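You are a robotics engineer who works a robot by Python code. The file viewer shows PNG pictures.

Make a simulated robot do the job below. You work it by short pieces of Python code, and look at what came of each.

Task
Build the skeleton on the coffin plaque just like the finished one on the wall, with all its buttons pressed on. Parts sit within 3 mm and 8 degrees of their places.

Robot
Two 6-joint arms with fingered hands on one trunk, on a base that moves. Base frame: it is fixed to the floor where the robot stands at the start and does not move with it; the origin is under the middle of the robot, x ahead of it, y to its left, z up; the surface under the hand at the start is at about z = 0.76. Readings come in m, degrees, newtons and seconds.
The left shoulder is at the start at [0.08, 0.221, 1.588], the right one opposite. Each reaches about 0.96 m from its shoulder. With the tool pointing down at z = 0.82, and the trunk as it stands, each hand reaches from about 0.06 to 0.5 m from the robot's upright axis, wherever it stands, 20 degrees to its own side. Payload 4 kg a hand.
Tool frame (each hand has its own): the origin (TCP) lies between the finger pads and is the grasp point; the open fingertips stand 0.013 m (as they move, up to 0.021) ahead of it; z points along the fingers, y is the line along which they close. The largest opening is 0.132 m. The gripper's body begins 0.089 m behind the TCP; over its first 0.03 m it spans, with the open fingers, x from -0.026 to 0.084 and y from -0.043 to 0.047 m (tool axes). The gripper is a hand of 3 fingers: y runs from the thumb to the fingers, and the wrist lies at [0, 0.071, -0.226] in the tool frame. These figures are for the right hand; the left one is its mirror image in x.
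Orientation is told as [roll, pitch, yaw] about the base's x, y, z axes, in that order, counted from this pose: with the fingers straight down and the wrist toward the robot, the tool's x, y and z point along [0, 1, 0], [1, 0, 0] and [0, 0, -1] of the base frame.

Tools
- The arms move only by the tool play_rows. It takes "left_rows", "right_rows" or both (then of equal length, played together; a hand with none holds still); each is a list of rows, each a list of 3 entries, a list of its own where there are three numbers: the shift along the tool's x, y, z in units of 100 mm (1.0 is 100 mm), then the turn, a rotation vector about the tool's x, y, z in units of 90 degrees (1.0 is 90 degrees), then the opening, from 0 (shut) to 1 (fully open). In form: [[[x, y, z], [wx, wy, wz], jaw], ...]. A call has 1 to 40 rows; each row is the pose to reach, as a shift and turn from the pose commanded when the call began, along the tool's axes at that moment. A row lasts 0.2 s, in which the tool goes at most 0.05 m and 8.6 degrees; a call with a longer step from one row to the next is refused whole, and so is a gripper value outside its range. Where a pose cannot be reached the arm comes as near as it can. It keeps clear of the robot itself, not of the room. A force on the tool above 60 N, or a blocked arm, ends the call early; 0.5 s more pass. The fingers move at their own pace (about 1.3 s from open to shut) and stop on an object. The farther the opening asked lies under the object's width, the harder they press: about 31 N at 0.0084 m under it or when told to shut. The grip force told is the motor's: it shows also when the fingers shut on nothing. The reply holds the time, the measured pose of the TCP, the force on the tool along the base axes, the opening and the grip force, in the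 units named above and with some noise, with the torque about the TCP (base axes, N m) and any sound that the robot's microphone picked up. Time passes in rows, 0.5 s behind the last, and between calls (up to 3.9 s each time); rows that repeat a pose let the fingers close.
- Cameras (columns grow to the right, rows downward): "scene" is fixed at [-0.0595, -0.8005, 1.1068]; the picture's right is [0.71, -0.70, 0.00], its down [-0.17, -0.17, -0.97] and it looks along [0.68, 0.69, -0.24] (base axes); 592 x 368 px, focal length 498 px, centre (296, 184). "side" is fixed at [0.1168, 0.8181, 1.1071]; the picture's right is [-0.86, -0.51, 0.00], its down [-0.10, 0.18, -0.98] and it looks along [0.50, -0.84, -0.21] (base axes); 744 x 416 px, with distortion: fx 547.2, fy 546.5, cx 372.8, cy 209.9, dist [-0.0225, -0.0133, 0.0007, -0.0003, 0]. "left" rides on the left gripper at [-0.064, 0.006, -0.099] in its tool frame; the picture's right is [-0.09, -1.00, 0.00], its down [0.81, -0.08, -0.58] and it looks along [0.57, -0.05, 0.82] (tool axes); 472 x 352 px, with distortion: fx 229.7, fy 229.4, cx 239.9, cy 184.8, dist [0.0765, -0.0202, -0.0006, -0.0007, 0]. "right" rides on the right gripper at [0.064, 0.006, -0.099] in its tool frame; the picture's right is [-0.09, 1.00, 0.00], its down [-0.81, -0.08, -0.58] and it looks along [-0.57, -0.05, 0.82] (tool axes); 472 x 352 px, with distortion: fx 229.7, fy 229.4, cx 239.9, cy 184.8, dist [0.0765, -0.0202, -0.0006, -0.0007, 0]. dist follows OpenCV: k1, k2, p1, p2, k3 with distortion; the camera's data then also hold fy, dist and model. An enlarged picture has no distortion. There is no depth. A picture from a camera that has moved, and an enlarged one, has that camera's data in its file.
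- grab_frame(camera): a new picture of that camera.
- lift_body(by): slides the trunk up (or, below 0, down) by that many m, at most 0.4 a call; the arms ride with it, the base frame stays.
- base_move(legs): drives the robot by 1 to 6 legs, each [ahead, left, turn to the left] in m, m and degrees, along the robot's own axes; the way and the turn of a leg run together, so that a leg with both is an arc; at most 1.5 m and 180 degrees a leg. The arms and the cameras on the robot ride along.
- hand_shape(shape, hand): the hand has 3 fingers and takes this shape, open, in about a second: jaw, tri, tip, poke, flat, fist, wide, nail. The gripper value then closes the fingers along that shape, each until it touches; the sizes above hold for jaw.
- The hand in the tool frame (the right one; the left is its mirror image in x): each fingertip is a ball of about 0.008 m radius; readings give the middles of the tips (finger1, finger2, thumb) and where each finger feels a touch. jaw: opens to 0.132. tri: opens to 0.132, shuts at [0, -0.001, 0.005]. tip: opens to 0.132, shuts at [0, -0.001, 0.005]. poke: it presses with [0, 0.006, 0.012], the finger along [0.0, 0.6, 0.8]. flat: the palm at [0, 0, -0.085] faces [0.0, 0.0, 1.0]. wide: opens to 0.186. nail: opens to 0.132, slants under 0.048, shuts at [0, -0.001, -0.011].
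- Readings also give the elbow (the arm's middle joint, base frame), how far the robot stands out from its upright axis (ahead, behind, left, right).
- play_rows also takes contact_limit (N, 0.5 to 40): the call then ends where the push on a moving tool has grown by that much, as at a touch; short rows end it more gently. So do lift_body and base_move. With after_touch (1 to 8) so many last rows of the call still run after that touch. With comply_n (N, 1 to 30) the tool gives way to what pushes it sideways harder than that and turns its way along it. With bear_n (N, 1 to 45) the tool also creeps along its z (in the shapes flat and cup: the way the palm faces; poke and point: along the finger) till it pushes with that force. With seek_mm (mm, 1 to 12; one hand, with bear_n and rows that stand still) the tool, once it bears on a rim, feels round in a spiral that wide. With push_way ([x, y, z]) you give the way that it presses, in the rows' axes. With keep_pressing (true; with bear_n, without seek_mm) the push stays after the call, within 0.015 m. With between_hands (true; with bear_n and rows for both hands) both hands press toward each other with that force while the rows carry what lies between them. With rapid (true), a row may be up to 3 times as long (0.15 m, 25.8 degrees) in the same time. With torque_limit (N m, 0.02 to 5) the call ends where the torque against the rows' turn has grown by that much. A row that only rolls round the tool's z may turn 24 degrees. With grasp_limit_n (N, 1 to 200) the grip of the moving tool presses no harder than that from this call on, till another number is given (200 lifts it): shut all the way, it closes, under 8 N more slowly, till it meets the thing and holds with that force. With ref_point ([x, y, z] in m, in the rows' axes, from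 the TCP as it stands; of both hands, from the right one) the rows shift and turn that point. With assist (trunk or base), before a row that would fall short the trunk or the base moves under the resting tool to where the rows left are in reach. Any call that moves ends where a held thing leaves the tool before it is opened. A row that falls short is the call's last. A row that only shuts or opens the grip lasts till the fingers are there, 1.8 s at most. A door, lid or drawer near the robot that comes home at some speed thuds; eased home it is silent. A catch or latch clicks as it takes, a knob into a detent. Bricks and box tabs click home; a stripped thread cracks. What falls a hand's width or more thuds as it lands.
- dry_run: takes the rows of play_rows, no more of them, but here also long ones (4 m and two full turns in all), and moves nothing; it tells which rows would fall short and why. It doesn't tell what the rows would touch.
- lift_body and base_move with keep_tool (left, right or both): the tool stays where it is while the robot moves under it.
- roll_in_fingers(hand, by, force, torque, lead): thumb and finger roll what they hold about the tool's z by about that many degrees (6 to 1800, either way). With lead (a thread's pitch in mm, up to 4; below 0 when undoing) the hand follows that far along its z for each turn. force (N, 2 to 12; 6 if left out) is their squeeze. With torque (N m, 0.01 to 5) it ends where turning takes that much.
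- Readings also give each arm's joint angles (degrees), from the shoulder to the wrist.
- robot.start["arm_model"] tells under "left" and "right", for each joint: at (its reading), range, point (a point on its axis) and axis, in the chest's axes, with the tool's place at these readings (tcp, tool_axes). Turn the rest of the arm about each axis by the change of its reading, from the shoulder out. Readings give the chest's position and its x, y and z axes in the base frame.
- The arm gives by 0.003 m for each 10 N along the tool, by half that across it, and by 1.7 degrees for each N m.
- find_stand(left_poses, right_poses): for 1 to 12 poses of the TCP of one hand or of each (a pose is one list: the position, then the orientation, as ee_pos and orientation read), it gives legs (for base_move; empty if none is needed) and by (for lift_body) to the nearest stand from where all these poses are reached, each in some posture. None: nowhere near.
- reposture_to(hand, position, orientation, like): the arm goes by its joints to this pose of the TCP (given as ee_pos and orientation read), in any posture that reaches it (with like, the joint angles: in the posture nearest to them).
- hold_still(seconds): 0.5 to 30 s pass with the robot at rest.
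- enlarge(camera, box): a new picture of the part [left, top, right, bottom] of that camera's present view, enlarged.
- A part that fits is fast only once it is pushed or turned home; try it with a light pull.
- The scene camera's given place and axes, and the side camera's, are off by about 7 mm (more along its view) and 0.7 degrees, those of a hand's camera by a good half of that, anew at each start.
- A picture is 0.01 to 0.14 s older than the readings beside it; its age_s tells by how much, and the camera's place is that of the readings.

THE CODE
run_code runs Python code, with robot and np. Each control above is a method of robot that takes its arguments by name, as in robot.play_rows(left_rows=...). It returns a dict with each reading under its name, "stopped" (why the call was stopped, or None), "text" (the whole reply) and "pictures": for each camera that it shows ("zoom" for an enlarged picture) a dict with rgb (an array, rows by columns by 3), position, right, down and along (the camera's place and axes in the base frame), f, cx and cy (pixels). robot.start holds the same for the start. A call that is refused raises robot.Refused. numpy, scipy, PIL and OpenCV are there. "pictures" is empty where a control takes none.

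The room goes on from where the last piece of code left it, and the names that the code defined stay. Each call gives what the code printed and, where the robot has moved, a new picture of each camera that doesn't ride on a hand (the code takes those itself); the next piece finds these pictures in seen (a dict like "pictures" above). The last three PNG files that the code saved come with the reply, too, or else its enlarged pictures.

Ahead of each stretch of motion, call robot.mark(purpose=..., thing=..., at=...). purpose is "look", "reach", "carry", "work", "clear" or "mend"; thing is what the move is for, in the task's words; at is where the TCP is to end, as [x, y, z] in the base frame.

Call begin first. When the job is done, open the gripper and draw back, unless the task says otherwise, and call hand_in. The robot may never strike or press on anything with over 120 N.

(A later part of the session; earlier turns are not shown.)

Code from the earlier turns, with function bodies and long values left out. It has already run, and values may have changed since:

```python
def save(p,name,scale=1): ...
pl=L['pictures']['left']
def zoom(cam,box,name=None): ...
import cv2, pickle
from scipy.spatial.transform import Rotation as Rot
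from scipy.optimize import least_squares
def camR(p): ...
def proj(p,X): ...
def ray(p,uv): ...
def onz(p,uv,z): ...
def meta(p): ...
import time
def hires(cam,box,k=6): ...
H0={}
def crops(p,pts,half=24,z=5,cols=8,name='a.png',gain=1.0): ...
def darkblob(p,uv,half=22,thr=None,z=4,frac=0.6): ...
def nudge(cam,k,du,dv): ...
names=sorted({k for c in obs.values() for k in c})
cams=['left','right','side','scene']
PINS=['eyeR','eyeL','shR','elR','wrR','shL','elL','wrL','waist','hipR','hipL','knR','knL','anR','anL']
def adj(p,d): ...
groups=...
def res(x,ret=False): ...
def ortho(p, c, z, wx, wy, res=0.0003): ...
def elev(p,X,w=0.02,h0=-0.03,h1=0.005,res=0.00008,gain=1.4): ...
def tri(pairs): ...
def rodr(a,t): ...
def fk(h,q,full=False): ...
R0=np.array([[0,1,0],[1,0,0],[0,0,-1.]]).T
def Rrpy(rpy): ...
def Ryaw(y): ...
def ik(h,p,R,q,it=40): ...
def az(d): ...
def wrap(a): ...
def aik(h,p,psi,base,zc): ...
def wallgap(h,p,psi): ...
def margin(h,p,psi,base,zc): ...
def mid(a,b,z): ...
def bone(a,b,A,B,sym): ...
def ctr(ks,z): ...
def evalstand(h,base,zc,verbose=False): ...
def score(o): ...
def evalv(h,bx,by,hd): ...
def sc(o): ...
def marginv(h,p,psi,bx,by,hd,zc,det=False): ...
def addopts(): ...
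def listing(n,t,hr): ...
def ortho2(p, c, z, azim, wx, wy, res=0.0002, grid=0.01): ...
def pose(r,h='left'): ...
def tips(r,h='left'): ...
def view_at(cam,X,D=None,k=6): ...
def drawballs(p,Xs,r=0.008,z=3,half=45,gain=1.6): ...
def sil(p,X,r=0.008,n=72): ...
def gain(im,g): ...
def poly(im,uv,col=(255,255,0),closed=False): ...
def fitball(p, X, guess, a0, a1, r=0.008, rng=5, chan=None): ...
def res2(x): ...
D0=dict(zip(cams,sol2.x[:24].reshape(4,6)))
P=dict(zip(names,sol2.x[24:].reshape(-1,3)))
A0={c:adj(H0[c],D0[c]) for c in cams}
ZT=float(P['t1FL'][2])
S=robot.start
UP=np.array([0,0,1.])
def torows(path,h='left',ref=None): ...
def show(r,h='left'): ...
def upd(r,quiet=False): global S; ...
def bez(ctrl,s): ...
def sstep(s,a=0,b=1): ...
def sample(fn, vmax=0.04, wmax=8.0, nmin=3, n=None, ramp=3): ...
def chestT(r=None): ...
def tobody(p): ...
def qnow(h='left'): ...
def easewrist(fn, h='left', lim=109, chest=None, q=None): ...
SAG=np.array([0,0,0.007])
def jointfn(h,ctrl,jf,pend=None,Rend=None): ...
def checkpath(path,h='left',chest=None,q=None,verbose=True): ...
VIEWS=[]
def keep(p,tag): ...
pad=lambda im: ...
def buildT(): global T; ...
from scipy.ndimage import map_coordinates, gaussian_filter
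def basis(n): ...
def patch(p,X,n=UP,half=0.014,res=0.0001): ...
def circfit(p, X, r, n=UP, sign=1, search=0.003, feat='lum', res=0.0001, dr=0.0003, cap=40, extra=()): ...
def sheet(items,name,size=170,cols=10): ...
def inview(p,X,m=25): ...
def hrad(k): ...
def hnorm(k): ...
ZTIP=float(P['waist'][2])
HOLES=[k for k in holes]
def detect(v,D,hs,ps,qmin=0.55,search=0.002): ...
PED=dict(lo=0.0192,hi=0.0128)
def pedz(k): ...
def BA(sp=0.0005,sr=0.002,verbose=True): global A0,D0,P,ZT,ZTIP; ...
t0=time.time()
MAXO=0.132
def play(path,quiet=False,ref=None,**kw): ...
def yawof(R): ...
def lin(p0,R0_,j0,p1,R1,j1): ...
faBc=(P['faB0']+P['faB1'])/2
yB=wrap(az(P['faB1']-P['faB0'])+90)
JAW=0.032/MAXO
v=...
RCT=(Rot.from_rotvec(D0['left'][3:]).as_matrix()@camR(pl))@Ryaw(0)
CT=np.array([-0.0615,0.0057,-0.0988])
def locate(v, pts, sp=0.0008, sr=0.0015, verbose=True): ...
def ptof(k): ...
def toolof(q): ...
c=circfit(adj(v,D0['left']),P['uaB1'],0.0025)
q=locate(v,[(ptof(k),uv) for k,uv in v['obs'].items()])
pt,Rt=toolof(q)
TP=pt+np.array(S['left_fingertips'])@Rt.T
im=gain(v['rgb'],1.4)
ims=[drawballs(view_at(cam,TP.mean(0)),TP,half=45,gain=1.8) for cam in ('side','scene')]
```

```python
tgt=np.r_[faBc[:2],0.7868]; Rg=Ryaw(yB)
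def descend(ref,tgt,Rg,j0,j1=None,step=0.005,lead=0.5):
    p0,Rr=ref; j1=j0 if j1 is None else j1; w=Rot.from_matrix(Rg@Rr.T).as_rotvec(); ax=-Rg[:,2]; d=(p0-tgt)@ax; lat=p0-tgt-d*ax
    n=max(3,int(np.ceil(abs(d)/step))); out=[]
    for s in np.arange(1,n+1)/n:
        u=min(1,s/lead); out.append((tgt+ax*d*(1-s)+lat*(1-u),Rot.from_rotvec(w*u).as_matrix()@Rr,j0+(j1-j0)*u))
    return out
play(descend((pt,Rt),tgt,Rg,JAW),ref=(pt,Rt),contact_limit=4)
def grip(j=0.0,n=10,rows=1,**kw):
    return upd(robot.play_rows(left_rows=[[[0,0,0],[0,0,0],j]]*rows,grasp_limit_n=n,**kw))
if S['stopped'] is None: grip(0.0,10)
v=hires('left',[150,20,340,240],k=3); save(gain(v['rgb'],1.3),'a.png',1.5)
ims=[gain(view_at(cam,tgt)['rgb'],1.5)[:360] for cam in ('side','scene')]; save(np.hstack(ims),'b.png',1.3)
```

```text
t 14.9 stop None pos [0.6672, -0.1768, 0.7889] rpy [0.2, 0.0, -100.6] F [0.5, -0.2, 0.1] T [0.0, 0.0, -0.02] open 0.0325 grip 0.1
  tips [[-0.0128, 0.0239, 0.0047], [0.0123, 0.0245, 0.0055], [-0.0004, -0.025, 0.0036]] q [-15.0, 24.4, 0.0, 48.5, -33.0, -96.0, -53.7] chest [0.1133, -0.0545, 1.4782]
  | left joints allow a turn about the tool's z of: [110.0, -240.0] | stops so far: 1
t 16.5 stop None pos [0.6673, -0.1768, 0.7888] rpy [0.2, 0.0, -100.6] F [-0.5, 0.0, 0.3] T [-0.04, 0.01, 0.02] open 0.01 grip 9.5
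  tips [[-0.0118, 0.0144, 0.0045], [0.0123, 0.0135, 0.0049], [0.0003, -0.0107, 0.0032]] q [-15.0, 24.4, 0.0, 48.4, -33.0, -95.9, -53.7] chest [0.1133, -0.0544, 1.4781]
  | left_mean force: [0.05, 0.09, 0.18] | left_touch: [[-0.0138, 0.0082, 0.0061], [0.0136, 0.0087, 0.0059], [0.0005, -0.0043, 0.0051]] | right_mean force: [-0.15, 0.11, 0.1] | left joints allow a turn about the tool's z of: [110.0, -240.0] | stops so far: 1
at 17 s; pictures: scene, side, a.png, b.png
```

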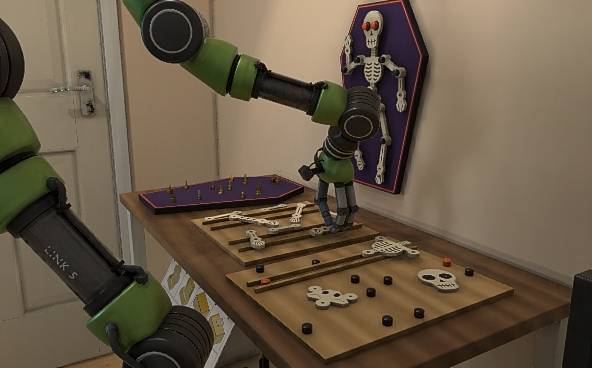

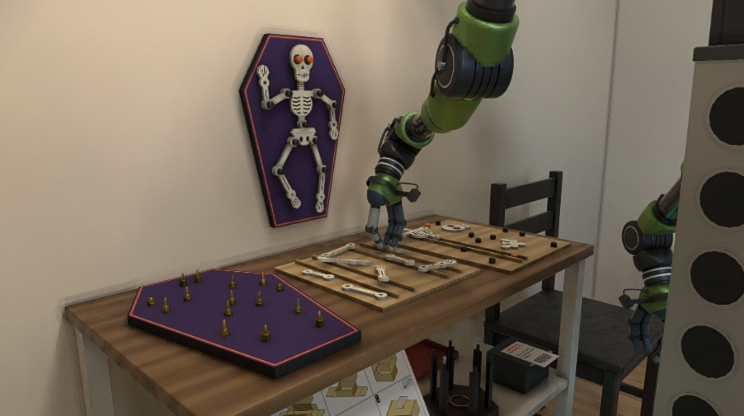

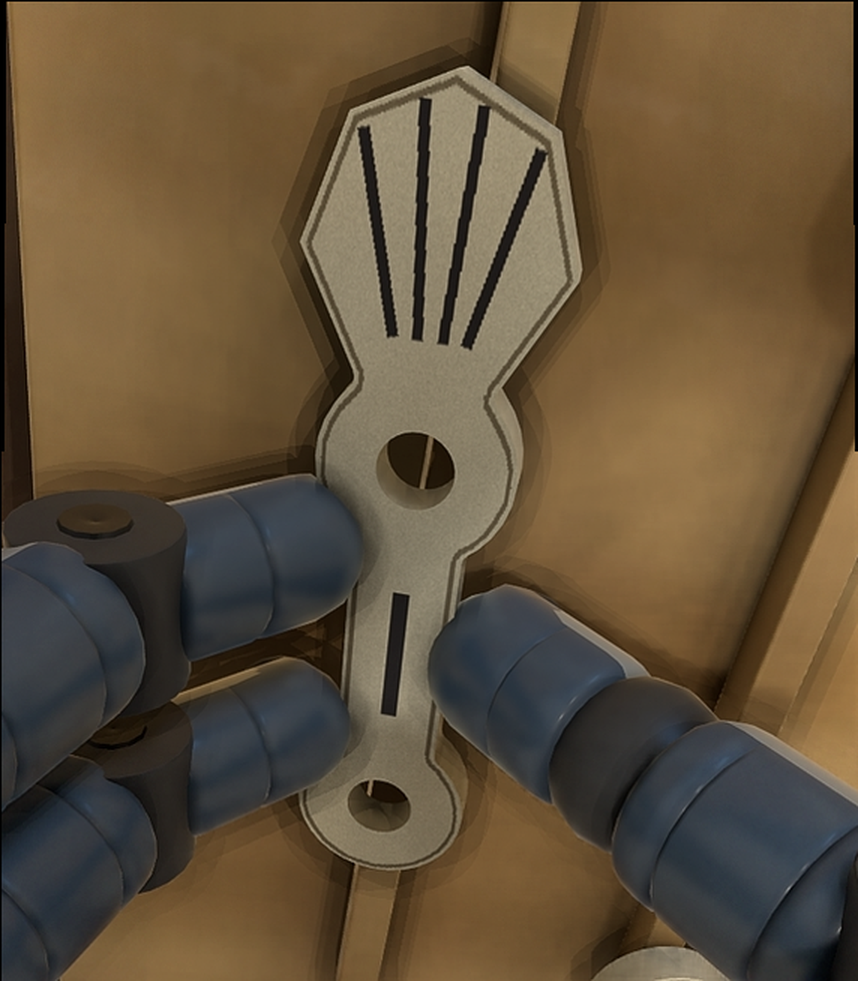

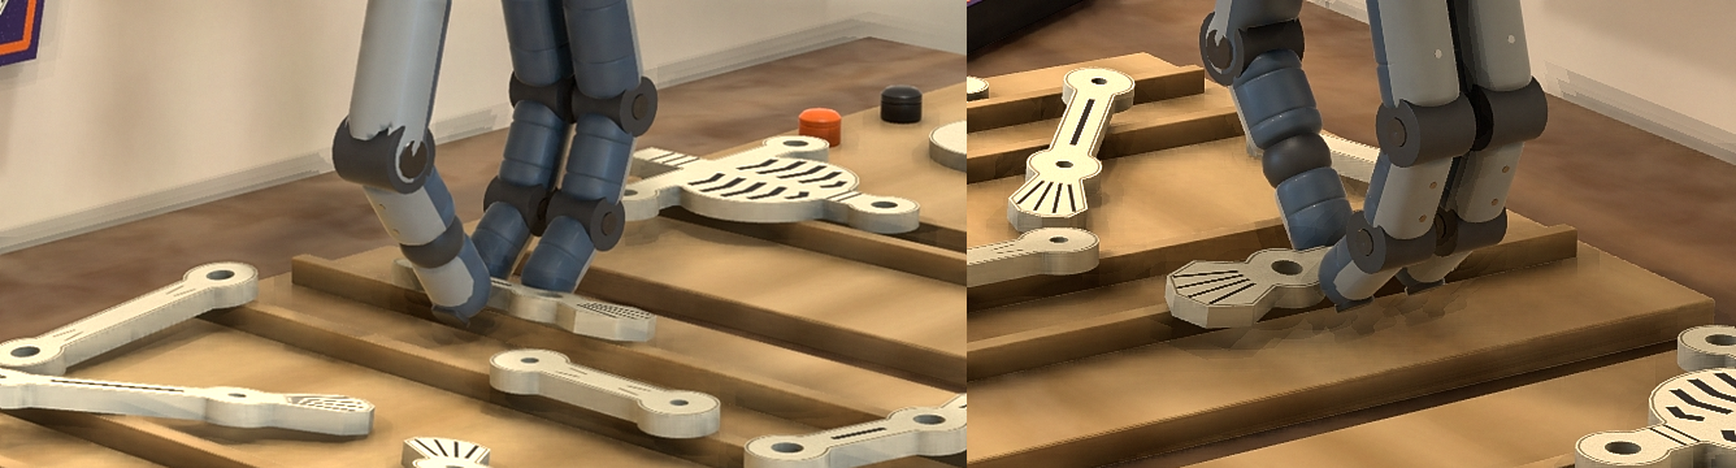

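```python
def arc(c,r,a0,a1,n,kind,z=0.0):
    t=np.radians(np.linspace(a0,a1,n,endpoint=(a1-a0)%360!=0)); N=np.c_[np.cos(t),np.sin(t),0*t]
    return [(np.r_[c,z]+r*m,m,kind) for m in N]
def seg(a,b,n,kind):
    a=np.r_[a,0.];b=np.r_[b,0.];d=(b-a)/np.linalg.norm(b-a);m=np.array([d[1],-d[0],0]); return [(a+(b-a)*s,m,kind) for s in np.linspace(0,1,n)]
RR=0.0094
def bonemodel(L,rh,fan):
    h=L/2; f=arc((-h,0),rh,0,360,48,'hole')+arc((h,0),rh,0,360,48,'hole')+arc((-h,0),RR,48,312,60,'ring')
    f+=(arc((h,0),RR,58,132,22,'ring')+arc((h,0),RR,228,302,22,'ring')) if fan else arc((h,0),RR,-132,132,60,'ring')
    f+=seg((-h+0.011,-0.0052),(h-0.011,-0.0052),20,'line')+seg((h-0.011,0.0052),(-h+0.011,0.0052),20,'line')
    return dict(holes=np.array([[-h,0,0],[h,0,0]]),rh=rh,f=f)
def dist(a,b): return float(np.linalg.norm((P[a]-P[b])[:2]))
LEN={k:np.mean([dist(a+s,b+s) for s in 'LR']) for k,a,b in (('fa','el','wr'),('th','hip','kn'),('ua','sh','el'),('sh','kn','an'))}
print(LEN,[dist(a+s,b+s) for a,b in (('el','wr'),('hip','kn'),('sh','el'),('kn','an')) for s in 'LR'])
MOD={'fa':bonemodel(LEN['fa'],0.0041,1),'th':bonemodel(LEN['th'],0.0041,0),'ua':bonemodel(LEN['ua'],0.0025,0),'sh':bonemodel(LEN['sh'],0.0025,1)}
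def fitpart(p,mod,o,Rp,iters=(0.0015,0.001,0.0006,0.0005,0.0004),prior=None,verbose=True):
    F=mod['f']; X=np.array([a for a,b,c in F]); N=np.array([b for a,b,c in F]); K=np.array([c for a,b,c in F])
    rgb=p['rgb'].astype(np.float32); g=gaussian_filter(rgb[...,:2].mean(-1),0.7); blue=gaussian_filter(rgb[...,2]-rgb[...,0],1.0)
    kinds=['hole','ring','line']; KI=np.array([kinds.index(k) for k in K]); off=np.zeros(3)
    for rng in iters:
        t=np.arange(-rng-0.0005,rng+0.00051,0.00005)
        G=o+(X[:,None,:]+N[:,None,:]*(t[None,:,None]+off[KI][:,None,None]))@Rp.T; uv=proj(p,G)
        pr=map_coordinates(g,[uv[...,1],uv[...,0]],order=1,mode='constant'); bl=map_coordinates(blue,[uv[...,1],uv[...,0]],order=1,mode='constant')
        lev=np.percentile(pr[K!='hole'],80)
        edge=(pr[:,13:-7]-pr[:,7:-13]); val=np.minimum(pr[:,:-20][:,:],pr[:,:-20])*0
        c=pr[:,10:-10]; val=np.minimum(pr[:,2:-18]-c,pr[:,18:-2]-c)*0.5+0.25*(pr[:,2:-18]+pr[:,18:-2]-2*c)
        val=np.where(np.minimum(pr[:,2:-18],pr[:,18:-2])>c,val,0)
        sc_=np.where((K=='hole')[:,None],edge*(pr[:,19:-1]>0.65*lev),val*(pr[:,2:-18]>0.6*lev)); sc_=sc_*(bl[:,10:-10]<-3)
        tt=t[10:-10]; k=sc_.argmax(1); w=sc_.max(1)
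        ww=np.clip(sc_-0.6*w[:,None],0,None)*(np.abs(tt[None,:]-tt[k][:,None])<0.0003); d=(ww*tt).sum(1)/np.maximum(ww.sum(1),1e-9)
        ok=(w>0.1*lev)&(k>0)&(k<len(tt)-1)
        Y=o+(X+N*(d+off[KI])[:,None])@Rp.T; rays=(Y-p['position'])[ok]; Xo,No,Ko=X[ok],N[ok],KI[ok]
        def f(x):
            Rn=Rp@Rot.from_rotvec(x[3:6]).as_matrix(); on=o+x[:3]; n=Rn[:,2]
            Z=(p['position']+rays*(((on-p['position'])@n)/(rays@n))[:,None]-on)@Rn
            r=[(((Z-Xo)*No).sum(1)-x[6:][Ko])/0.00006,x[6:]/np.array([0.00004,0.0002,0.0002])]
            if prior is not None: r.append(prior(on,Rn))
            return np.concatenate(r)
        s=least_squares(f,np.r_[np.zeros(6),off],loss='cauchy',x_scale=[1e-3]*3+[0.03]*3+[1e-3]*3)
        o=o+s.x[:3]; Rp=Rp@Rot.from_rotvec(s.x[3:6]).as_matrix(); off=s.x[6:]
    r=s.fun[:ok.sum()]
    if verbose: print('fit: inliers %d/%d'%((np.abs(r)<2).sum(),len(X)),'med %.3f mm'%(np.median(np.abs(r))*0.06),'off',np.round(off*1000,2))
    return o,Rp
def drawpart(p,mod,o,Rp,g=1.3,im=None):
    im=gain(p['rgb'],g) if im is None else im
    for a,b,c in mod['f']:
        u,v=proj(p,o+Rp@a); cv2.circle(im,(int(u*16),int(v*16)),14,(255,0,0),-1,cv2.LINE_AA,4)
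    t=np.linspace(0,2*np.pi,50)
    for h in mod['holes']: poly(im,proj(p,o+(h+np.c_[mod['rh']*np.cos(t),mod['rh']*np.sin(t),0*t-0.006])@Rp.T),(0,255,0))
    return im
def cropto(p,im,Xs,m=60):
    uv=proj(p,np.array(Xs)); l,t=np.maximum(uv.min(0)-m,0).astype(int); r,b=(uv.max(0)+m).astype(int); return im[t:b,l:r]
def frame2(a,b,n=UP):
    x=(b-a)/np.linalg.norm(b-a); y=np.cross(n,x); y/=np.linalg.norm(y); return (a+b)/2,np.c_[x,y,np.cross(x,y)]
def rpy(Rp): return np.round(Rot.from_matrix(Rp).as_euler('xyz',degrees=True),2)
q3=locate(VIEWS[-1],[(ptof(k),uv) for k,uv in VIEWS[-1]['obs'].items()],verbose=False)
o,Rp=fitpart(q3,MOD['fa'],*frame2(P['faB0'],P['faB1'])); print('before grip',o,rpy(Rp),frame2(P['faB0'],P['faB1'])[0])
v=hires('left',[190,70,310,230],k=5); q=adj(v,D0['left'])
cs=[circfit(q,P[k],0.0041,search=0.004)['X'] for k in('faB0','faB1')]
o,Rp=fitpart(q,MOD['fa'],*frame2(*cs)); print('in grip',o,rpy(Rp))
pt,Rt=toolof(q); print('in tool',Rt.T@(o-pt)*1000,rpy(np.diag([1,-1,-1])@Rt.T@Rp))
save(drawpart(q,MOD['fa'],o,Rp),'a.png')
```

```text
{'fa': np.float64(0.043881237053355525), 'th': np.float64(0.07180931045674824), 'ua': np.float64(0.05178777375523355), 'sh': np.float64(0.06191905717743518)} [0.04383015693054529, 0.04393231717616576, 0.07184928988587062, 0.07176933102762584, 0.051753602174459894, 0.051821945336007216, 0.061986747873722756, 0.0618513664811476]
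fit: inliers 237/240 med 0.034 mm off [-0.04  0.3   0.01]
before grip [ 0.6684 -0.1766  0.7837] [ -0.19   0.42 169.62] [ 0.6683 -0.1765  0.7839]
fit: inliers 189/240 med 0.032 mm off [-0.03  0.31  0.02]
in grip [ 0.6691 -0.1776  0.7841] [-10.62   1.07 168.97]
in tool [0.3209 1.6481 3.2552] [-10.58   0.91 179.64]
at 17 s; pictures: a.png
```

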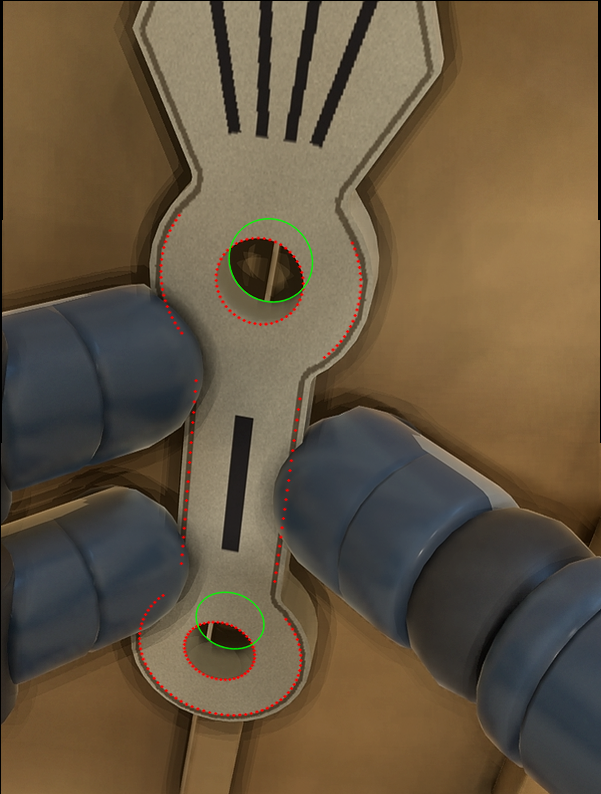

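```python
RR=0.0097
MOD={'fa':bonemodel(LEN['fa'],0.0041,1),'th':bonemodel(LEN['th'],0.0041,0),'ua':bonemodel(LEN['ua'],0.0025,0),'sh':bonemodel(LEN['sh'],0.0025,1)}
HELD=dict(o=Rt.T@(o-pt),R=Rt.T@Rp)
def tool_for(ow,Rw,held=None):
    held=held or HELD; R=Rw@held['R'].T; return ow-R@held['o'],R
def seat(a,b,layer):
    z=ZTIP-(PED['lo'] if layer==0 else PED['hi'])+0.006
    return frame2(np.r_[P[a][:2],z],np.r_[P[b][:2],z])
def relyaw(p,R):
    pc,Rc=chestT(); sh=pc+Rc@np.array([0.074,0.222,0]); y=yawof(R); w=p+0.0706*np.array([np.cos(np.radians(y)),np.sin(np.radians(y)),0])
    return wrap(y-az(w-sh)),az(w-sh)
def transit(p1,R1,j0,j1,up0=0.05,up1=0.03,ref=None,turn=(0.12,0.92),jr=(0.15,0.7),ease=True,via=None):
    p0,Rr=ref or pose(S); (r0,a0),(r1,a1)=relyaw(p0,Rr),relyaw(p1,R1); dy=(r1+a1)-(r0+a0); y0=yawof(Rr)
    t0=Rot.from_matrix(Ryaw(y0).T@Rr).as_rotvec(); t1=Rot.from_matrix(Ryaw(y0+dy).T@R1).as_rotvec()
    zt=max(p0[2]+up0,p1[2]+up1); A=np.r_[p0[:2],zt]; B=np.r_[p1[:2],zt]
    ctrl=[p0,A,A]+([] if via is None else [np.asarray(x) for x in via])+[B,B,p1]
    def fn(s):
        u=sstep(s,*turn); return bez(ctrl,s),Ryaw(y0+dy*u)@Rot.from_rotvec(t0*(1-u)+t1*u).as_matrix(),j0+(j1-j0)*sstep(s,*jr)
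    if ease:
        pc,Rc=chestT(); fn=easewrist(fn,lim=111,chest=(pc-SAG,Rc))
    return sample(fn,vmax=0.042,wmax=8.2,ramp=3)
def ptab(path,k=2): print(np.round([np.r_[p*1000,Rot.from_matrix(R@R0.T).as_euler('xyz',degrees=True)] for p,R,_ in path[::k]+[path[-1]]]).astype(int).tolist())
def go(path,quiet=False,**kw):
    Q,m,E=checkpath(path)
    if len(path)>40: raise Exception('too long')
    d=robot.dry_run(left_rows=torows(path,ref=kw.get('ref')))['text']
    if 'every row is in reach' not in d: raise Exception(d)
    return play(path,quiet,**kw)
ow,Rw=seat('elR','wrR',0); p1,R1=tool_for(ow+[0,0,0.025],Rw)
path=transit(p1,R1,0,0,up0=0.06); ptab(path,1)
robot.mark(purpose='carry',thing='forearm bone',at=tool_for(ow,Rw)[0].tolist())
go(path)
def look(tag,box=(60,0,420,270),k=4):
    return keep(hires('left',list(box),k=k),tag)
v=look('faR_hover'); save(gain(v['rgb'],1.3),'a.png')
```

```text
[[667, -177, 799, 0, 0, -101], [668, -169, 821, 0, 0, -101], [673, -137, 836, 0, -1, -100], [679, -98, 842, 0, -2, -100], [685, -59, 845, 0, -4, -100], [691, -20, 846, 0, -5, -100], [697, 18, 846, 0, -6, -100], [703, 57, 845, -1, -7, -99], [709, 96, 843, -1, -9, -99], [714, 128, 837, -1, -10, -99], [716, 142, 824, -1, -11, -99], [716, 142, 818, -1, -11, -99], [716, 142, 818, -1, -11, -99]]
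rows 12 ikerr 0.0000 margins [ 77.  73.  50. 129.  11.  74.] maxstep [6. 4. 9. 1. 4. 6.] end [ 30.   8.  79. -29. -84. -98.]
t 19.3 stop None pos [0.7191, 0.1429, 0.8155] rpy [-1.1, -10.7, -99.0] F [-0.1, 0.1, -0.6] T [-0.02, 0.0, -0.02] open 0.0088 grip 9.7
  tips [[-0.0118, 0.0144, 0.0045], [0.0123, 0.0128, 0.0048], [0.0003, -0.0107, 0.0032]] q [30.1, 8.2, 0.0, 78.2, -29.2, -82.4, -98.0] chest [0.114, -0.0536, 1.4776]
  | left_touch: [[-0.0141, 0.0087, 0.0064], [0.0146, 0.0093, 0.0053], [0.0002, -0.0049, 0.0049]] | left joints allow a turn about the tool's z of: [60.0, -70.0] | stops so far: 1
at 19 s; pictures: scene, side, a.png
```

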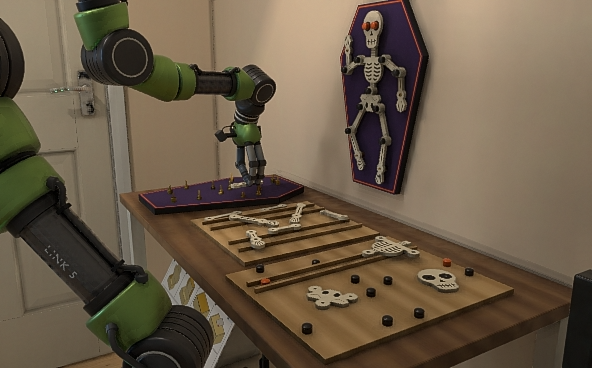

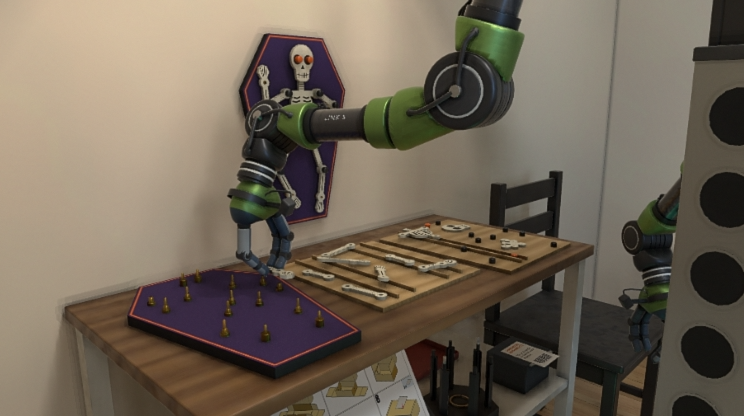

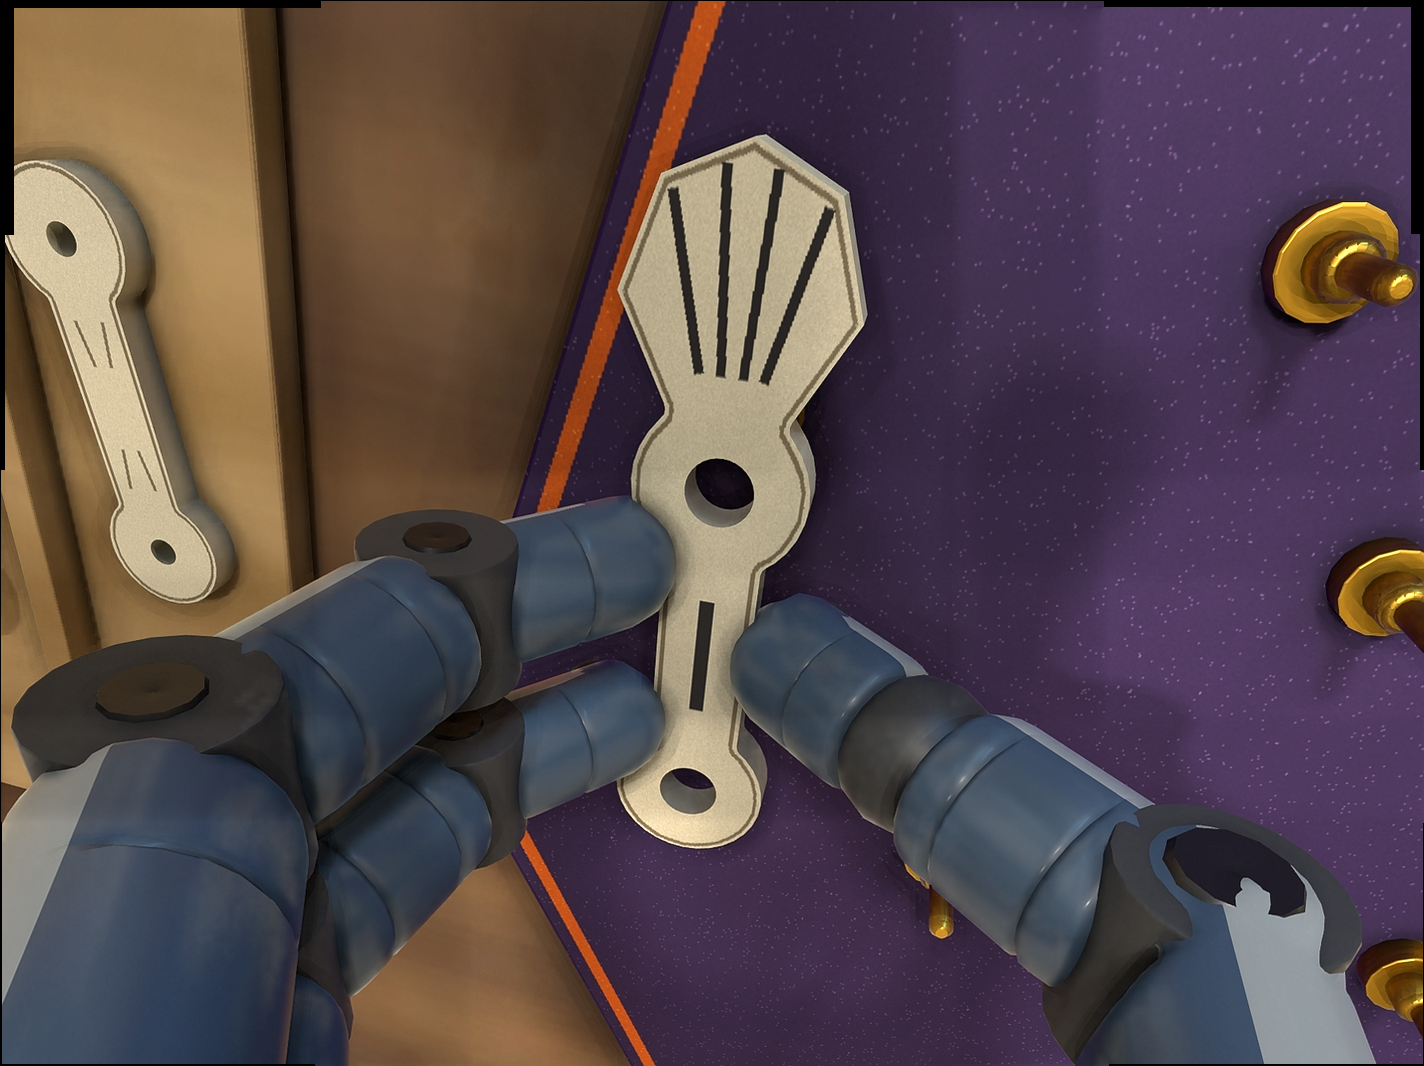

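```python
VIEWS.pop()
FREE=set(HOLES)-{'faB0','faB1'}; BARE=set(PINS)
def measure(tag,mod,box=(0,0,472,300),k=4,extra=None,sheetname=None):
    global HELD
    v=look(tag,box,k)
    v['obs'],it=detect(v,D0['left'],sorted(FREE),sorted(BARE),search=0.003)
    if sheetname and it: sheet(it,sheetname)
    print(list(v['obs']))
    q=locate(v,[(ptof(k),uv) for k,uv in v['obs'].items()]+(extra(v) if extra else [])); pt,Rt=toolof(q)
    if mod is None: return v,q,(pt,Rt)
    o,Rp=fitpart(q,mod,pt+Rt@HELD['o'],Rt@HELD['R'])
    new=dict(o=Rt.T@(o-pt),R=Rt.T@Rp); print('slip mm',np.round((new['o']-HELD['o'])*1000,2),'deg',np.round(np.degrees(Rot.from_matrix(new['R']@HELD['R'].T).as_rotvec()),2)); HELD=new
    print('tool',pt,'reading',pose(S)[0],'part',o,rpy(Rp))
    return v,q,(pt,Rt),(o,Rp)
def fixedview(cam,X,k=6):
    q=view_at(cam,X,k=k); return q
def crosscheck(mod,o,Rp,pins,name='b.png',z=2.2):
    ims=[]; Hs=o+mod['holes']@Rp.T; ob=[[] for _ in Hs]
    for cam in ('side','scene'):
        q=fixedview(cam,o); up=dict(q); up['rgb']=cv2.resize(q['rgb'],None,fx=z,fy=z,interpolation=cv2.INTER_CUBIC); up['f']*=z; up['cx']=(q['cx']+.5)*z-.5; up['cy']=(q['cy']+.5)*z-.5
        im=gain(up['rgb'],1.4); t=np.linspace(0,2*np.pi,40)
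        for h in Hs: poly(im,proj(up,h+np.c_[mod['rh']*np.cos(t),mod['rh']*np.sin(t),0*t]@Rp.T),(255,0,0))
        for k in pins: poly(im,proj(up,np.array([P[k],P[k]+[0,0,0.003]])),(0,255,0))
        ims.append(cropto(up,im,list(Hs)+[P[k]-[0,0,0.015] for k in pins],m=130))
    Hh=max(i.shape[0] for i in ims); save(np.hstack([np.pad(i,((0,Hh-i.shape[0]),(0,4),(0,0))) for i in ims]),name)
def holeerr(mod,o,Rp,pins):
    Hs=o+(mod['holes']-[0,0,0.003])@Rp.T; print('hole-pin mm',{k:np.round((h-P[k])*1000,2).tolist() for h,k in zip(Hs,pins)})
v,q,ref,(o,Rp)=measure('faR_hover',MOD['fa'],sheetname='a.png'); holeerr(MOD['fa'],o,Rp,['elR','wrR']); crosscheck(MOD['fa'],o,Rp,['elR','wrR'])
```

```text
['uaA0', 'uaA1', 'p_eyeR', 'p_hipR', 'p_shL', 'p_waist']
locate n 6 dpos [-0.16  1.01 -1.3 ] drot [-0.04  0.09  0.05] res px [0.4 0.5 0.1 0.4 0.1 0.5]
fit: inliers 202/240 med 0.028 mm off [-0.04  0.01  0.  ]
slip mm [ 0.17 -0.1   0.24] deg [ 1.09  0.19 -0.2 ]
tool [0.7181 0.1414 0.8168] reading [0.7191 0.1429 0.8155] part [0.7182 0.1392 0.8136] [ -0.94  -0.01 170.93]
hole-pin mm {'elR': [1.85, -0.36, 8.58], 'wrR': [1.91, -0.33, 18.96]}
at 19 s; pictures: a.png, b.png
```

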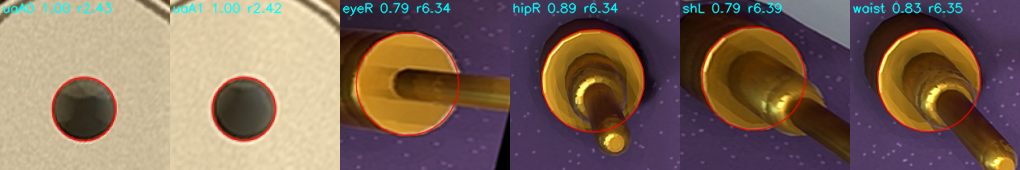

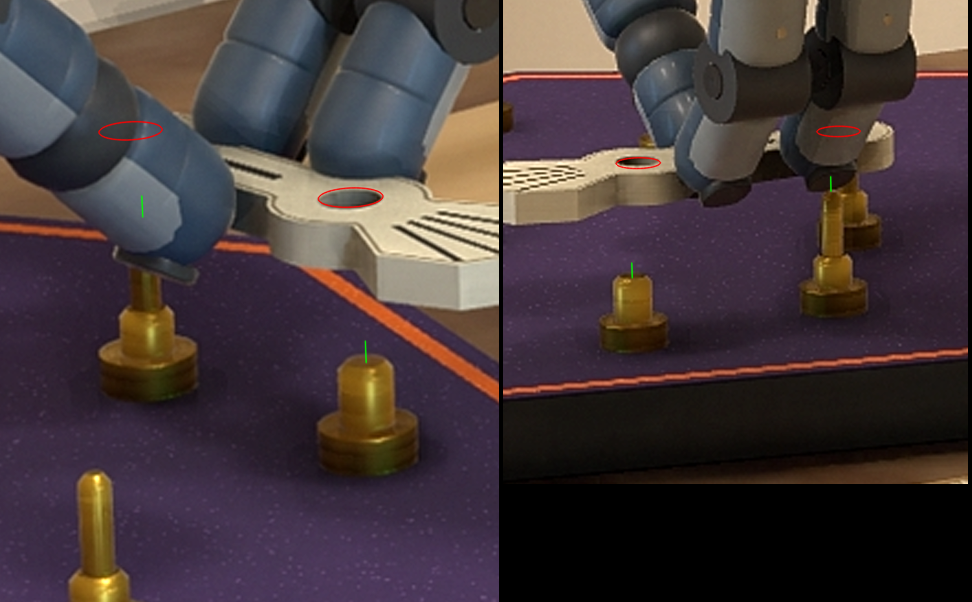

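```python
p1,R1=tool_for(ow+[0,0,0.0098],Rw)
play(descend(ref,p1,R1,0,step=0.004,lead=0.5)[:0]+[(p,R,0) for p,R,_ in [lin(ref[0],ref[1],0,np.r_[p1[:2],ref[0][2]-0.004],R1,0)(1)]]+[(np.r_[p1[:2],z],R1,0) for z in np.linspace(ref[0][2]-0.004,p1[2],3)[1:]],ref=ref,contact_limit=4)
v,q,ref,(o,Rp)=measure('faR_low',MOD['fa']); holeerr(MOD['fa'],o,Rp,['elR','wrR']); print('wanted',p1); crosscheck(MOD['fa'],o,Rp,['elR','wrR'])
```

```text
t 20.6 stop None pos [0.716, 0.1423, 0.8018] rpy [-0.9, -11.8, -98.6] F [0.4, 1.0, 0.3] T [-0.01, 0.01, 0.01] open 0.0089 grip 9.9
  tips [[-0.0118, 0.0144, 0.0045], [0.0123, 0.0128, 0.0048], [0.0003, -0.0107, 0.0032]] q [30.7, 8.4, 0.0, 75.4, -28.2, -80.1, -97.1] chest [0.114, -0.0536, 1.4776]
  | left_touch: [[-0.0137, 0.0085, 0.0072], [0.0139, 0.0077, 0.0057], [-0.0001, -0.0054, 0.0051]] | left joints allow a turn about the tool's z of: [60.0, -90.0] | stops so far: 1
['uaA0', 'uaA1', 'p_hipR', 'p_shL', 'p_shR', 'p_waist']
locate n 6 dpos [-0.07  0.41  1.09] drot [-0.   -0.01  0.04] res px [0.3 0.6 0.3 0.2 0.1 0.6]
fit: inliers 199/240 med 0.026 mm off [-0.03 -0.   -0.01]
slip mm [ 0.   -0.25  0.13] deg [-0.28  0.16 -0.04]
tool [0.7165 0.1409 0.801 ] reading [0.716  0.1423 0.8018] part [0.7166 0.1389 0.7977] [  0.48   0.35 171.39]
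hole-pin mm {'elR': [0.32, -0.56, -7.22], 'wrR': [0.32, -0.88, 2.88]}
wanted [0.7163 0.1418 0.803 ]
at 21 s; pictures: scene, side, b.png
```

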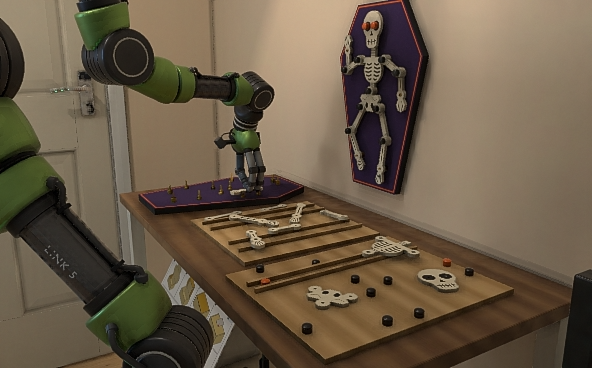

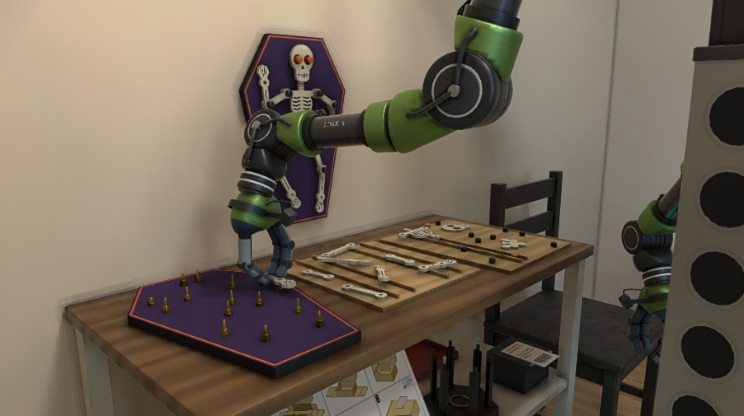

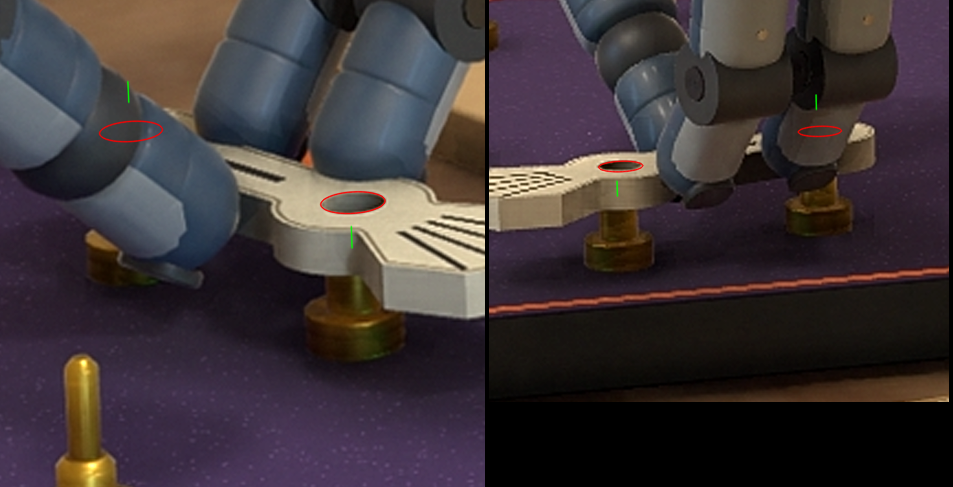

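```python
p1,R1=tool_for(ow-[0,0,0.0003],Rw)
play([(np.r_[p1[:2],z],R1,0) for z in np.linspace(ref[0][2]-0.001,p1[2],4)],ref=ref,contact_limit=5)
v,q,ref,(o,Rp)=measure('faR_seat',MOD['fa']); holeerr(MOD['fa'],o,Rp,['elR','wrR']); print('wanted',p1,'seat z',ow[2]); crosscheck(MOD['fa'],o,Rp,['elR','wrR'])
```

```text
t 21.8 stop None pos [0.7158, 0.1427, 0.7952] rpy [-1.1, -11.1, -98.9] F [0.7, -1.1, 2.4] T [-0.03, 0.04, -0.02] open 0.0088 grip 10.2
  tips [[-0.0117, 0.013, 0.0045], [0.0123, 0.0128, 0.0048], [0.0003, -0.0107, 0.0032]] q [30.3, 8.7, 0.0, 73.9, -29.1, -79.0, -96.5] chest [0.1141, -0.0536, 1.4776]
  | left_touch: [[-0.0142, 0.009, 0.0079], [0.0139, 0.0089, 0.0071], [0.0001, -0.005, 0.006]] | left joints allow a turn about the tool's z of: [60.0, -280.0] | stops so far: 1
['uaA0', 'uaA1', 'p_hipR', 'p_shL', 'p_shR', 'p_waist']
locate n 6 dpos [-0.21  0.16 -0.83] drot [-0.07  0.1  -0.01] res px [0.4 0.5 0.4 0.2 0.2 0.6]
fit: inliers 186/240 med 0.029 mm off [-0.01 -0.   -0.01]
slip mm [0.13 0.03 0.09] deg [0.99 0.29 0.14]
tool [0.7158 0.1419 0.7943] reading [0.7158 0.1427 0.7952] part [0.716  0.1398 0.7909] [ -1.22   0.46 170.81]
hole-pin mm {'elR': [-0.3, 0.22, -13.91], 'wrR': [-0.23, 0.34, -3.89]}
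wanted [0.7162 0.1416 0.7931] seat z 0.7900421645951706
at 22 s; pictures: scene, side, b.png
```

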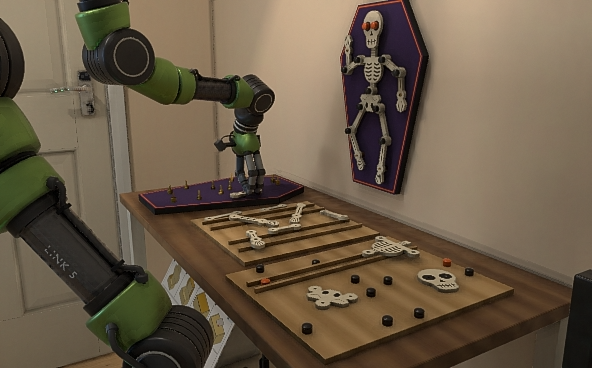

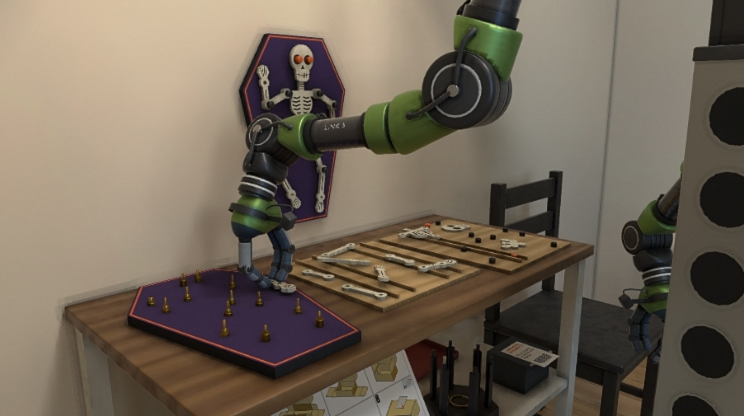

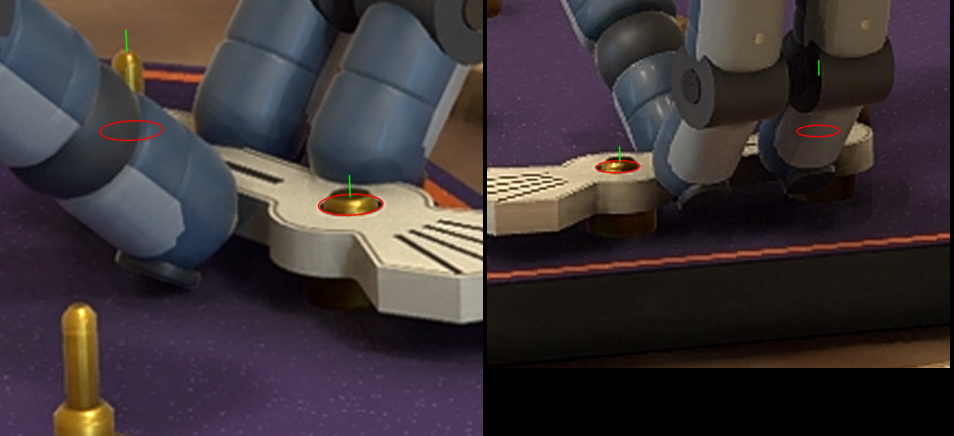

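```python
BARE-={'elR','wrR'}
BA(sp=0.0008)
def camof(v): return adj(v,D0['left']+v.get('E',np.zeros(6)))
VT={v['tag']:v for v in VIEWS}
ZR=ZT+0.0083
def railfit(p,a,b,z=None):
    # top face edges of a rail between points a,b: prints the lateral luminance profile's edges
    z=z or ZR; a=np.r_[a[:2],z]; b=np.r_[b[:2],z]; d=(b-a)/np.linalg.norm(b-a); l=np.array([-d[1],d[0],0])
    t=np.arange(-0.01,0.01,0.0001); s=np.linspace(0,1,60)
    G=a+(b-a)*s[:,None,None]+t[None,:,None]*l; uv=proj(p,G).astype(np.float32)
    return cv2.remap(p['rgb'],uv[...,0],uv[...,1],cv2.INTER_CUBIC)
RAIL={}
for n,a,b in [('r1',(367,260),(833,181)),('r2',(399,285),(876,200)),('r3',(477,343),(980,247)),('r4',(518,372),(1034,267)),('r6',(588,540),(1266,363))]:
    RAIL[n]=(onz(A0['scene'],np.array(a)/0.7,ZR),onz(A0['scene'],np.array(b)/0.7,ZR))
def ctrof(k): return (P[k+'0']+P[k+'1'])/2
ims=[ortho2(camof(VT['v1']),ctrof('thA'),ZR,az(P['thA1']-P['thA0']),0.11,0.08),ortho2(camof(VT['v2']),ctrof('uaA'),ZR,az(P['uaA1']-P['uaA0']),0.11,0.08),
 ortho2(camof(VT['v2']),ctrof('shB'),ZR,az(P['shB0']-P['shB1']),0.11,0.08),ortho2(A0['scene'],ctrof('faA'),ZR,az(P['faA0']-P['faA1']),0.11,0.08)]
save(gain(np.hstack(ims),1.2),'a.png')
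```

```text
v0 16 rms px 0.17 dpos mm [ 0.06 -0.08  0.12] drot deg [ 0.007  0.023 -0.026]
v1 13 rms px 0.19 dpos mm [-0.57 -0.74  1.44] drot deg [ 0.004 -0.012 -0.018]
v2 13 rms px 0.11 dpos mm [-0.28 -0.33  0.12] drot deg [-0.097  0.018  0.105]
v3 4 rms px 0.04 dpos mm [ 0.74 -1.26 -0.81] drot deg [-0.066 -0.05   0.02 ]
faR_hover 6 rms px 0.07 dpos mm [-0.25  0.81 -0.95] drot deg [-0.003  0.075  0.032]
faR_low 6 rms px 0.06 dpos mm [-0.21  0.22  1.45] drot deg [ 0.034 -0.044  0.022]
faR_seat 6 rms px 0.07 dpos mm [-0.31 -0.05 -0.46] drot deg [-0.027  0.08  -0.024]
left [0.3714 1.7251 3.2349] [0.2379 0.1651 0.1866]
right [-1.2843 -0.7632  0.6437] [ 0.0069 -0.2604  0.093 ]
side [  1.637    1.3534 -10.9698] [ 0.2108 -0.3946 -0.0532]
scene [3.3443 4.3815 5.9561] [-0.0857 -0.0113 -0.1191]
tip 0.8018209438505465 ped {'lo': np.float64(0.018106424789950202), 'hi': np.float64(0.0117873289379251)} tray 0.7693172268223116 flat top 0.7756667888179661 rail top 0.7837056996169423 plaque 0.7782627950497115
at 22 s; pictures: a.png
```

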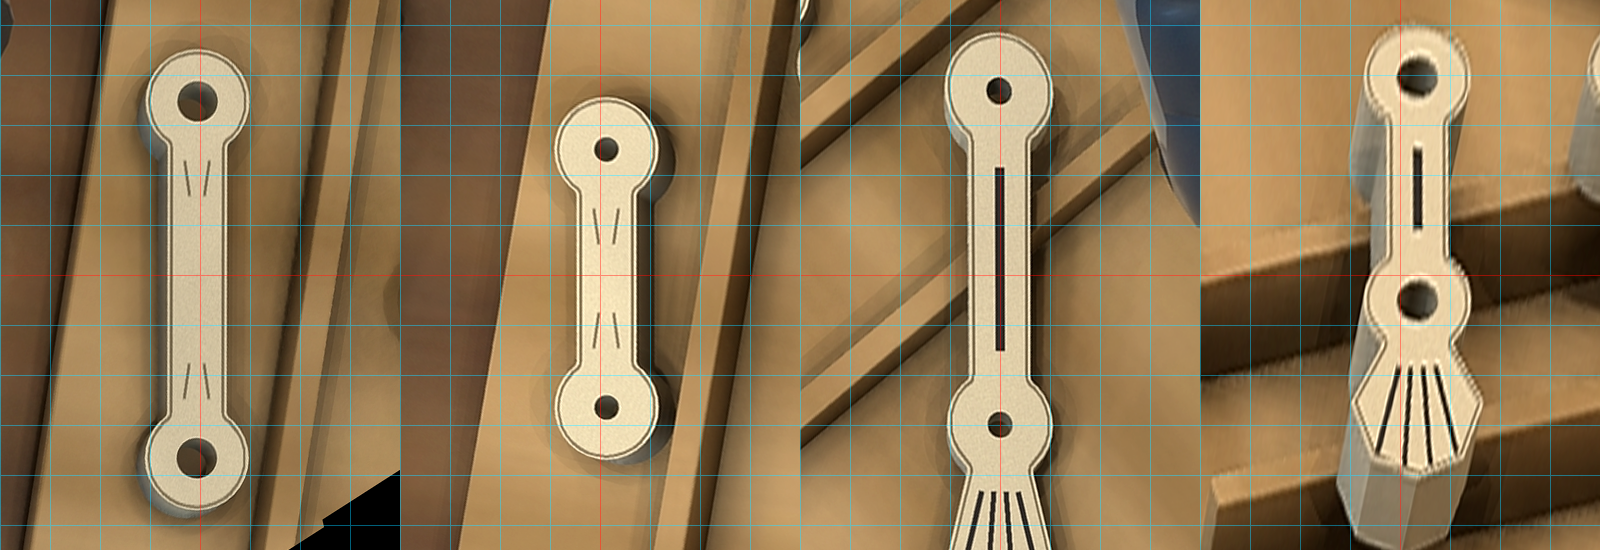

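```python
pt,Rt=toolof(camof(VIEWS[-1])); TP=pt+np.array(S['left_fingertips'])@Rt.T; print(pt,TP)
ims=[]
for cam,X in (('side',TP[2]),('scene',TP[0]),('scene',TP[1])):
    qv=view_at(cam,X); e=elev(qv,X.copy(),w=0.036,h0=-0.018,h1=0.012,res=0.00008,gain=2.0); cv2.circle(e,(225,150),100,(255,255,0),1); ims.append(e)
save(np.hstack(ims),'a.png')
def ikcheck(p,y,zc):
    pc,Rc=chestT(); pc=np.r_[pc[:2],zc]; r=marginv('left',p,y,*S['robot x, y, heading'],zc-0.007,True); return r
for zc in (1.478,1.53,1.58):
    print(zc,'thA',ikcheck(ctrof('thA')+[0,0,0.006],-5,zc),ikcheck(ctrof('thA')+[0,0,0.006],175,zc))
    print(zc,'uaA',ikcheck(ctrof('uaA')+[0,0,0.006],-5,zc),ikcheck(ctrof('uaA')+[0,0,0.006],175,zc))
    for a,b in (('hipR','knR'),('hipL','knL'),('shL','elL'),('shR','elR')):
        m=(P[a]+P[b])/2; y=az(P[b]-P[a]); print('   ',a,round(y),ikcheck(m,y,zc),ikcheck(m,y+180,zc))
```

```text
[0.7159 0.1419 0.7941] [[0.7021 0.1303 0.7924]
 [0.7258 0.1266 0.7917]
 [0.7177 0.1516 0.7889]]
1.478 thA {'D': 0.588, 'q6': 121, 'q7': 3, 'rel': 2, 'wall': 166} {'D': 0.514, 'q6': 39, 'q7': -174, 'rel': -176, 'wall': 241}
1.478 uaA {'D': 0.672, 'q6': 115, 'q7': 4, 'rel': 4, 'wall': 41} {'D': 0.578, 'q6': 42, 'q7': -171, 'rel': -174, 'wall': 116}
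    hipR -174 {'D': 0.537, 'q6': 46, 'q7': 162, 'rel': 167, 'wall': 249} {'D': 0.626, 'q6': 122, 'q7': -10, 'rel': -9, 'wall': 177}
    hipL 131 {'D': 0.608, 'q6': 82, 'q7': 90, 'rel': 95, 'wall': 234} {'D': 0.632, 'q6': 98, 'q7': -67, 'rel': -67, 'wall': 181}
    shL 101 {'D': 0.706, 'q6': 84, 'q7': 65, 'rel': 74, 'wall': 91} {'D': 0.69, 'q6': 77, 'q7': -80, 'rel': -91, 'wall': 89}
    shR -134 {'D': 0.612, 'q6': 58, 'q7': -123, 'rel': -134, 'wall': 126} {'D': 0.691, 'q6': 107, 'q7': 35, 'rel': 35, 'wall': 86}
1.53 thA {'D': 0.63, 'q6': 112, 'q7': 2, 'rel': 2, 'wall': 166} {'D': 0.561, 'q6': 31, 'q7': -173, 'rel': -176, 'wall': 241}
1.53 uaA {'D': 0.709, 'q6': 100, 'q7': 4, 'rel': 4, 'wall': 41} {'D': 0.621, 'q6': 32, 'q7': -170, 'rel': -174, 'wall': 116}
    hipR -174 {'D': 0.581, 'q6': 37, 'q7': 159, 'rel': 167, 'wall': 249} {'D': 0.664, 'q6': 111, 'q7': -9, 'rel': -9, 'wall': 177}
    hipL 131 {'D': 0.647, 'q6': 74, 'q7': 83, 'rel': 95, 'wall': 234} {'D': 0.67, 'q6': 90, 'q7': -60, 'rel': -67, 'wall': 181}
    shL 101 {'D': 0.74, 'q6': 73, 'q7': 56, 'rel': 74, 'wall': 91} {'D': 0.724, 'q6': 63, 'q7': -65, 'rel': -91, 'wall': 89}
    shR -134 {'D': 0.65, 'q6': 50, 'q7': -115, 'rel': -134, 'wall': 126} {'D': 0.725, 'q6': 89, 'q7': 27, 'rel': 35, 'wall': 86}
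1.58 thA {'D': 0.672, 'q6': 101, 'q7': 2, 'rel': 2, 'wall': 166} {'D': 0.607, 'q6': 22, 'q7': -171, 'rel': -176, 'wall': 241}
1.58 uaA {'D': 0.746, 'q6': 88, 'q7': 3, 'rel': 4, 'wall': 41} {'D': 0.663, 'q6': 22, 'q7': -166, 'rel': -174, 'wall': 116}
    hipR -174 {'D': 0.624, 'q6': 29, 'q7': 155, 'rel': 167, 'wall': 249} {'D': 0.702, 'q6': 99, 'q7': -8, 'rel': -9, 'wall': 177}
    hipL 131 {'D': 0.686, 'q6': 66, 'q7': 75, 'rel': 95, 'wall': 234} {'D': 0.708, 'q6': 78, 'q7': -52, 'rel': -67, 'wall': 181}
    shL 101 {'D': 0.774, 'q6': 71, 'q7': 54, 'rel': 74, 'wall': 91} {'D': 0.759, 'q6': 61, 'q7': -63, 'rel': -91, 'wall': 89}
    shR -134 {'D': 0.689, 'q6': 41, 'q7': -105, 'rel': -134, 'wall': 126} {'D': 0.76, 'q6': 86, 'q7': 26, 'rel': 35, 'wall': 86}
at 22 s; pictures: a.png
```

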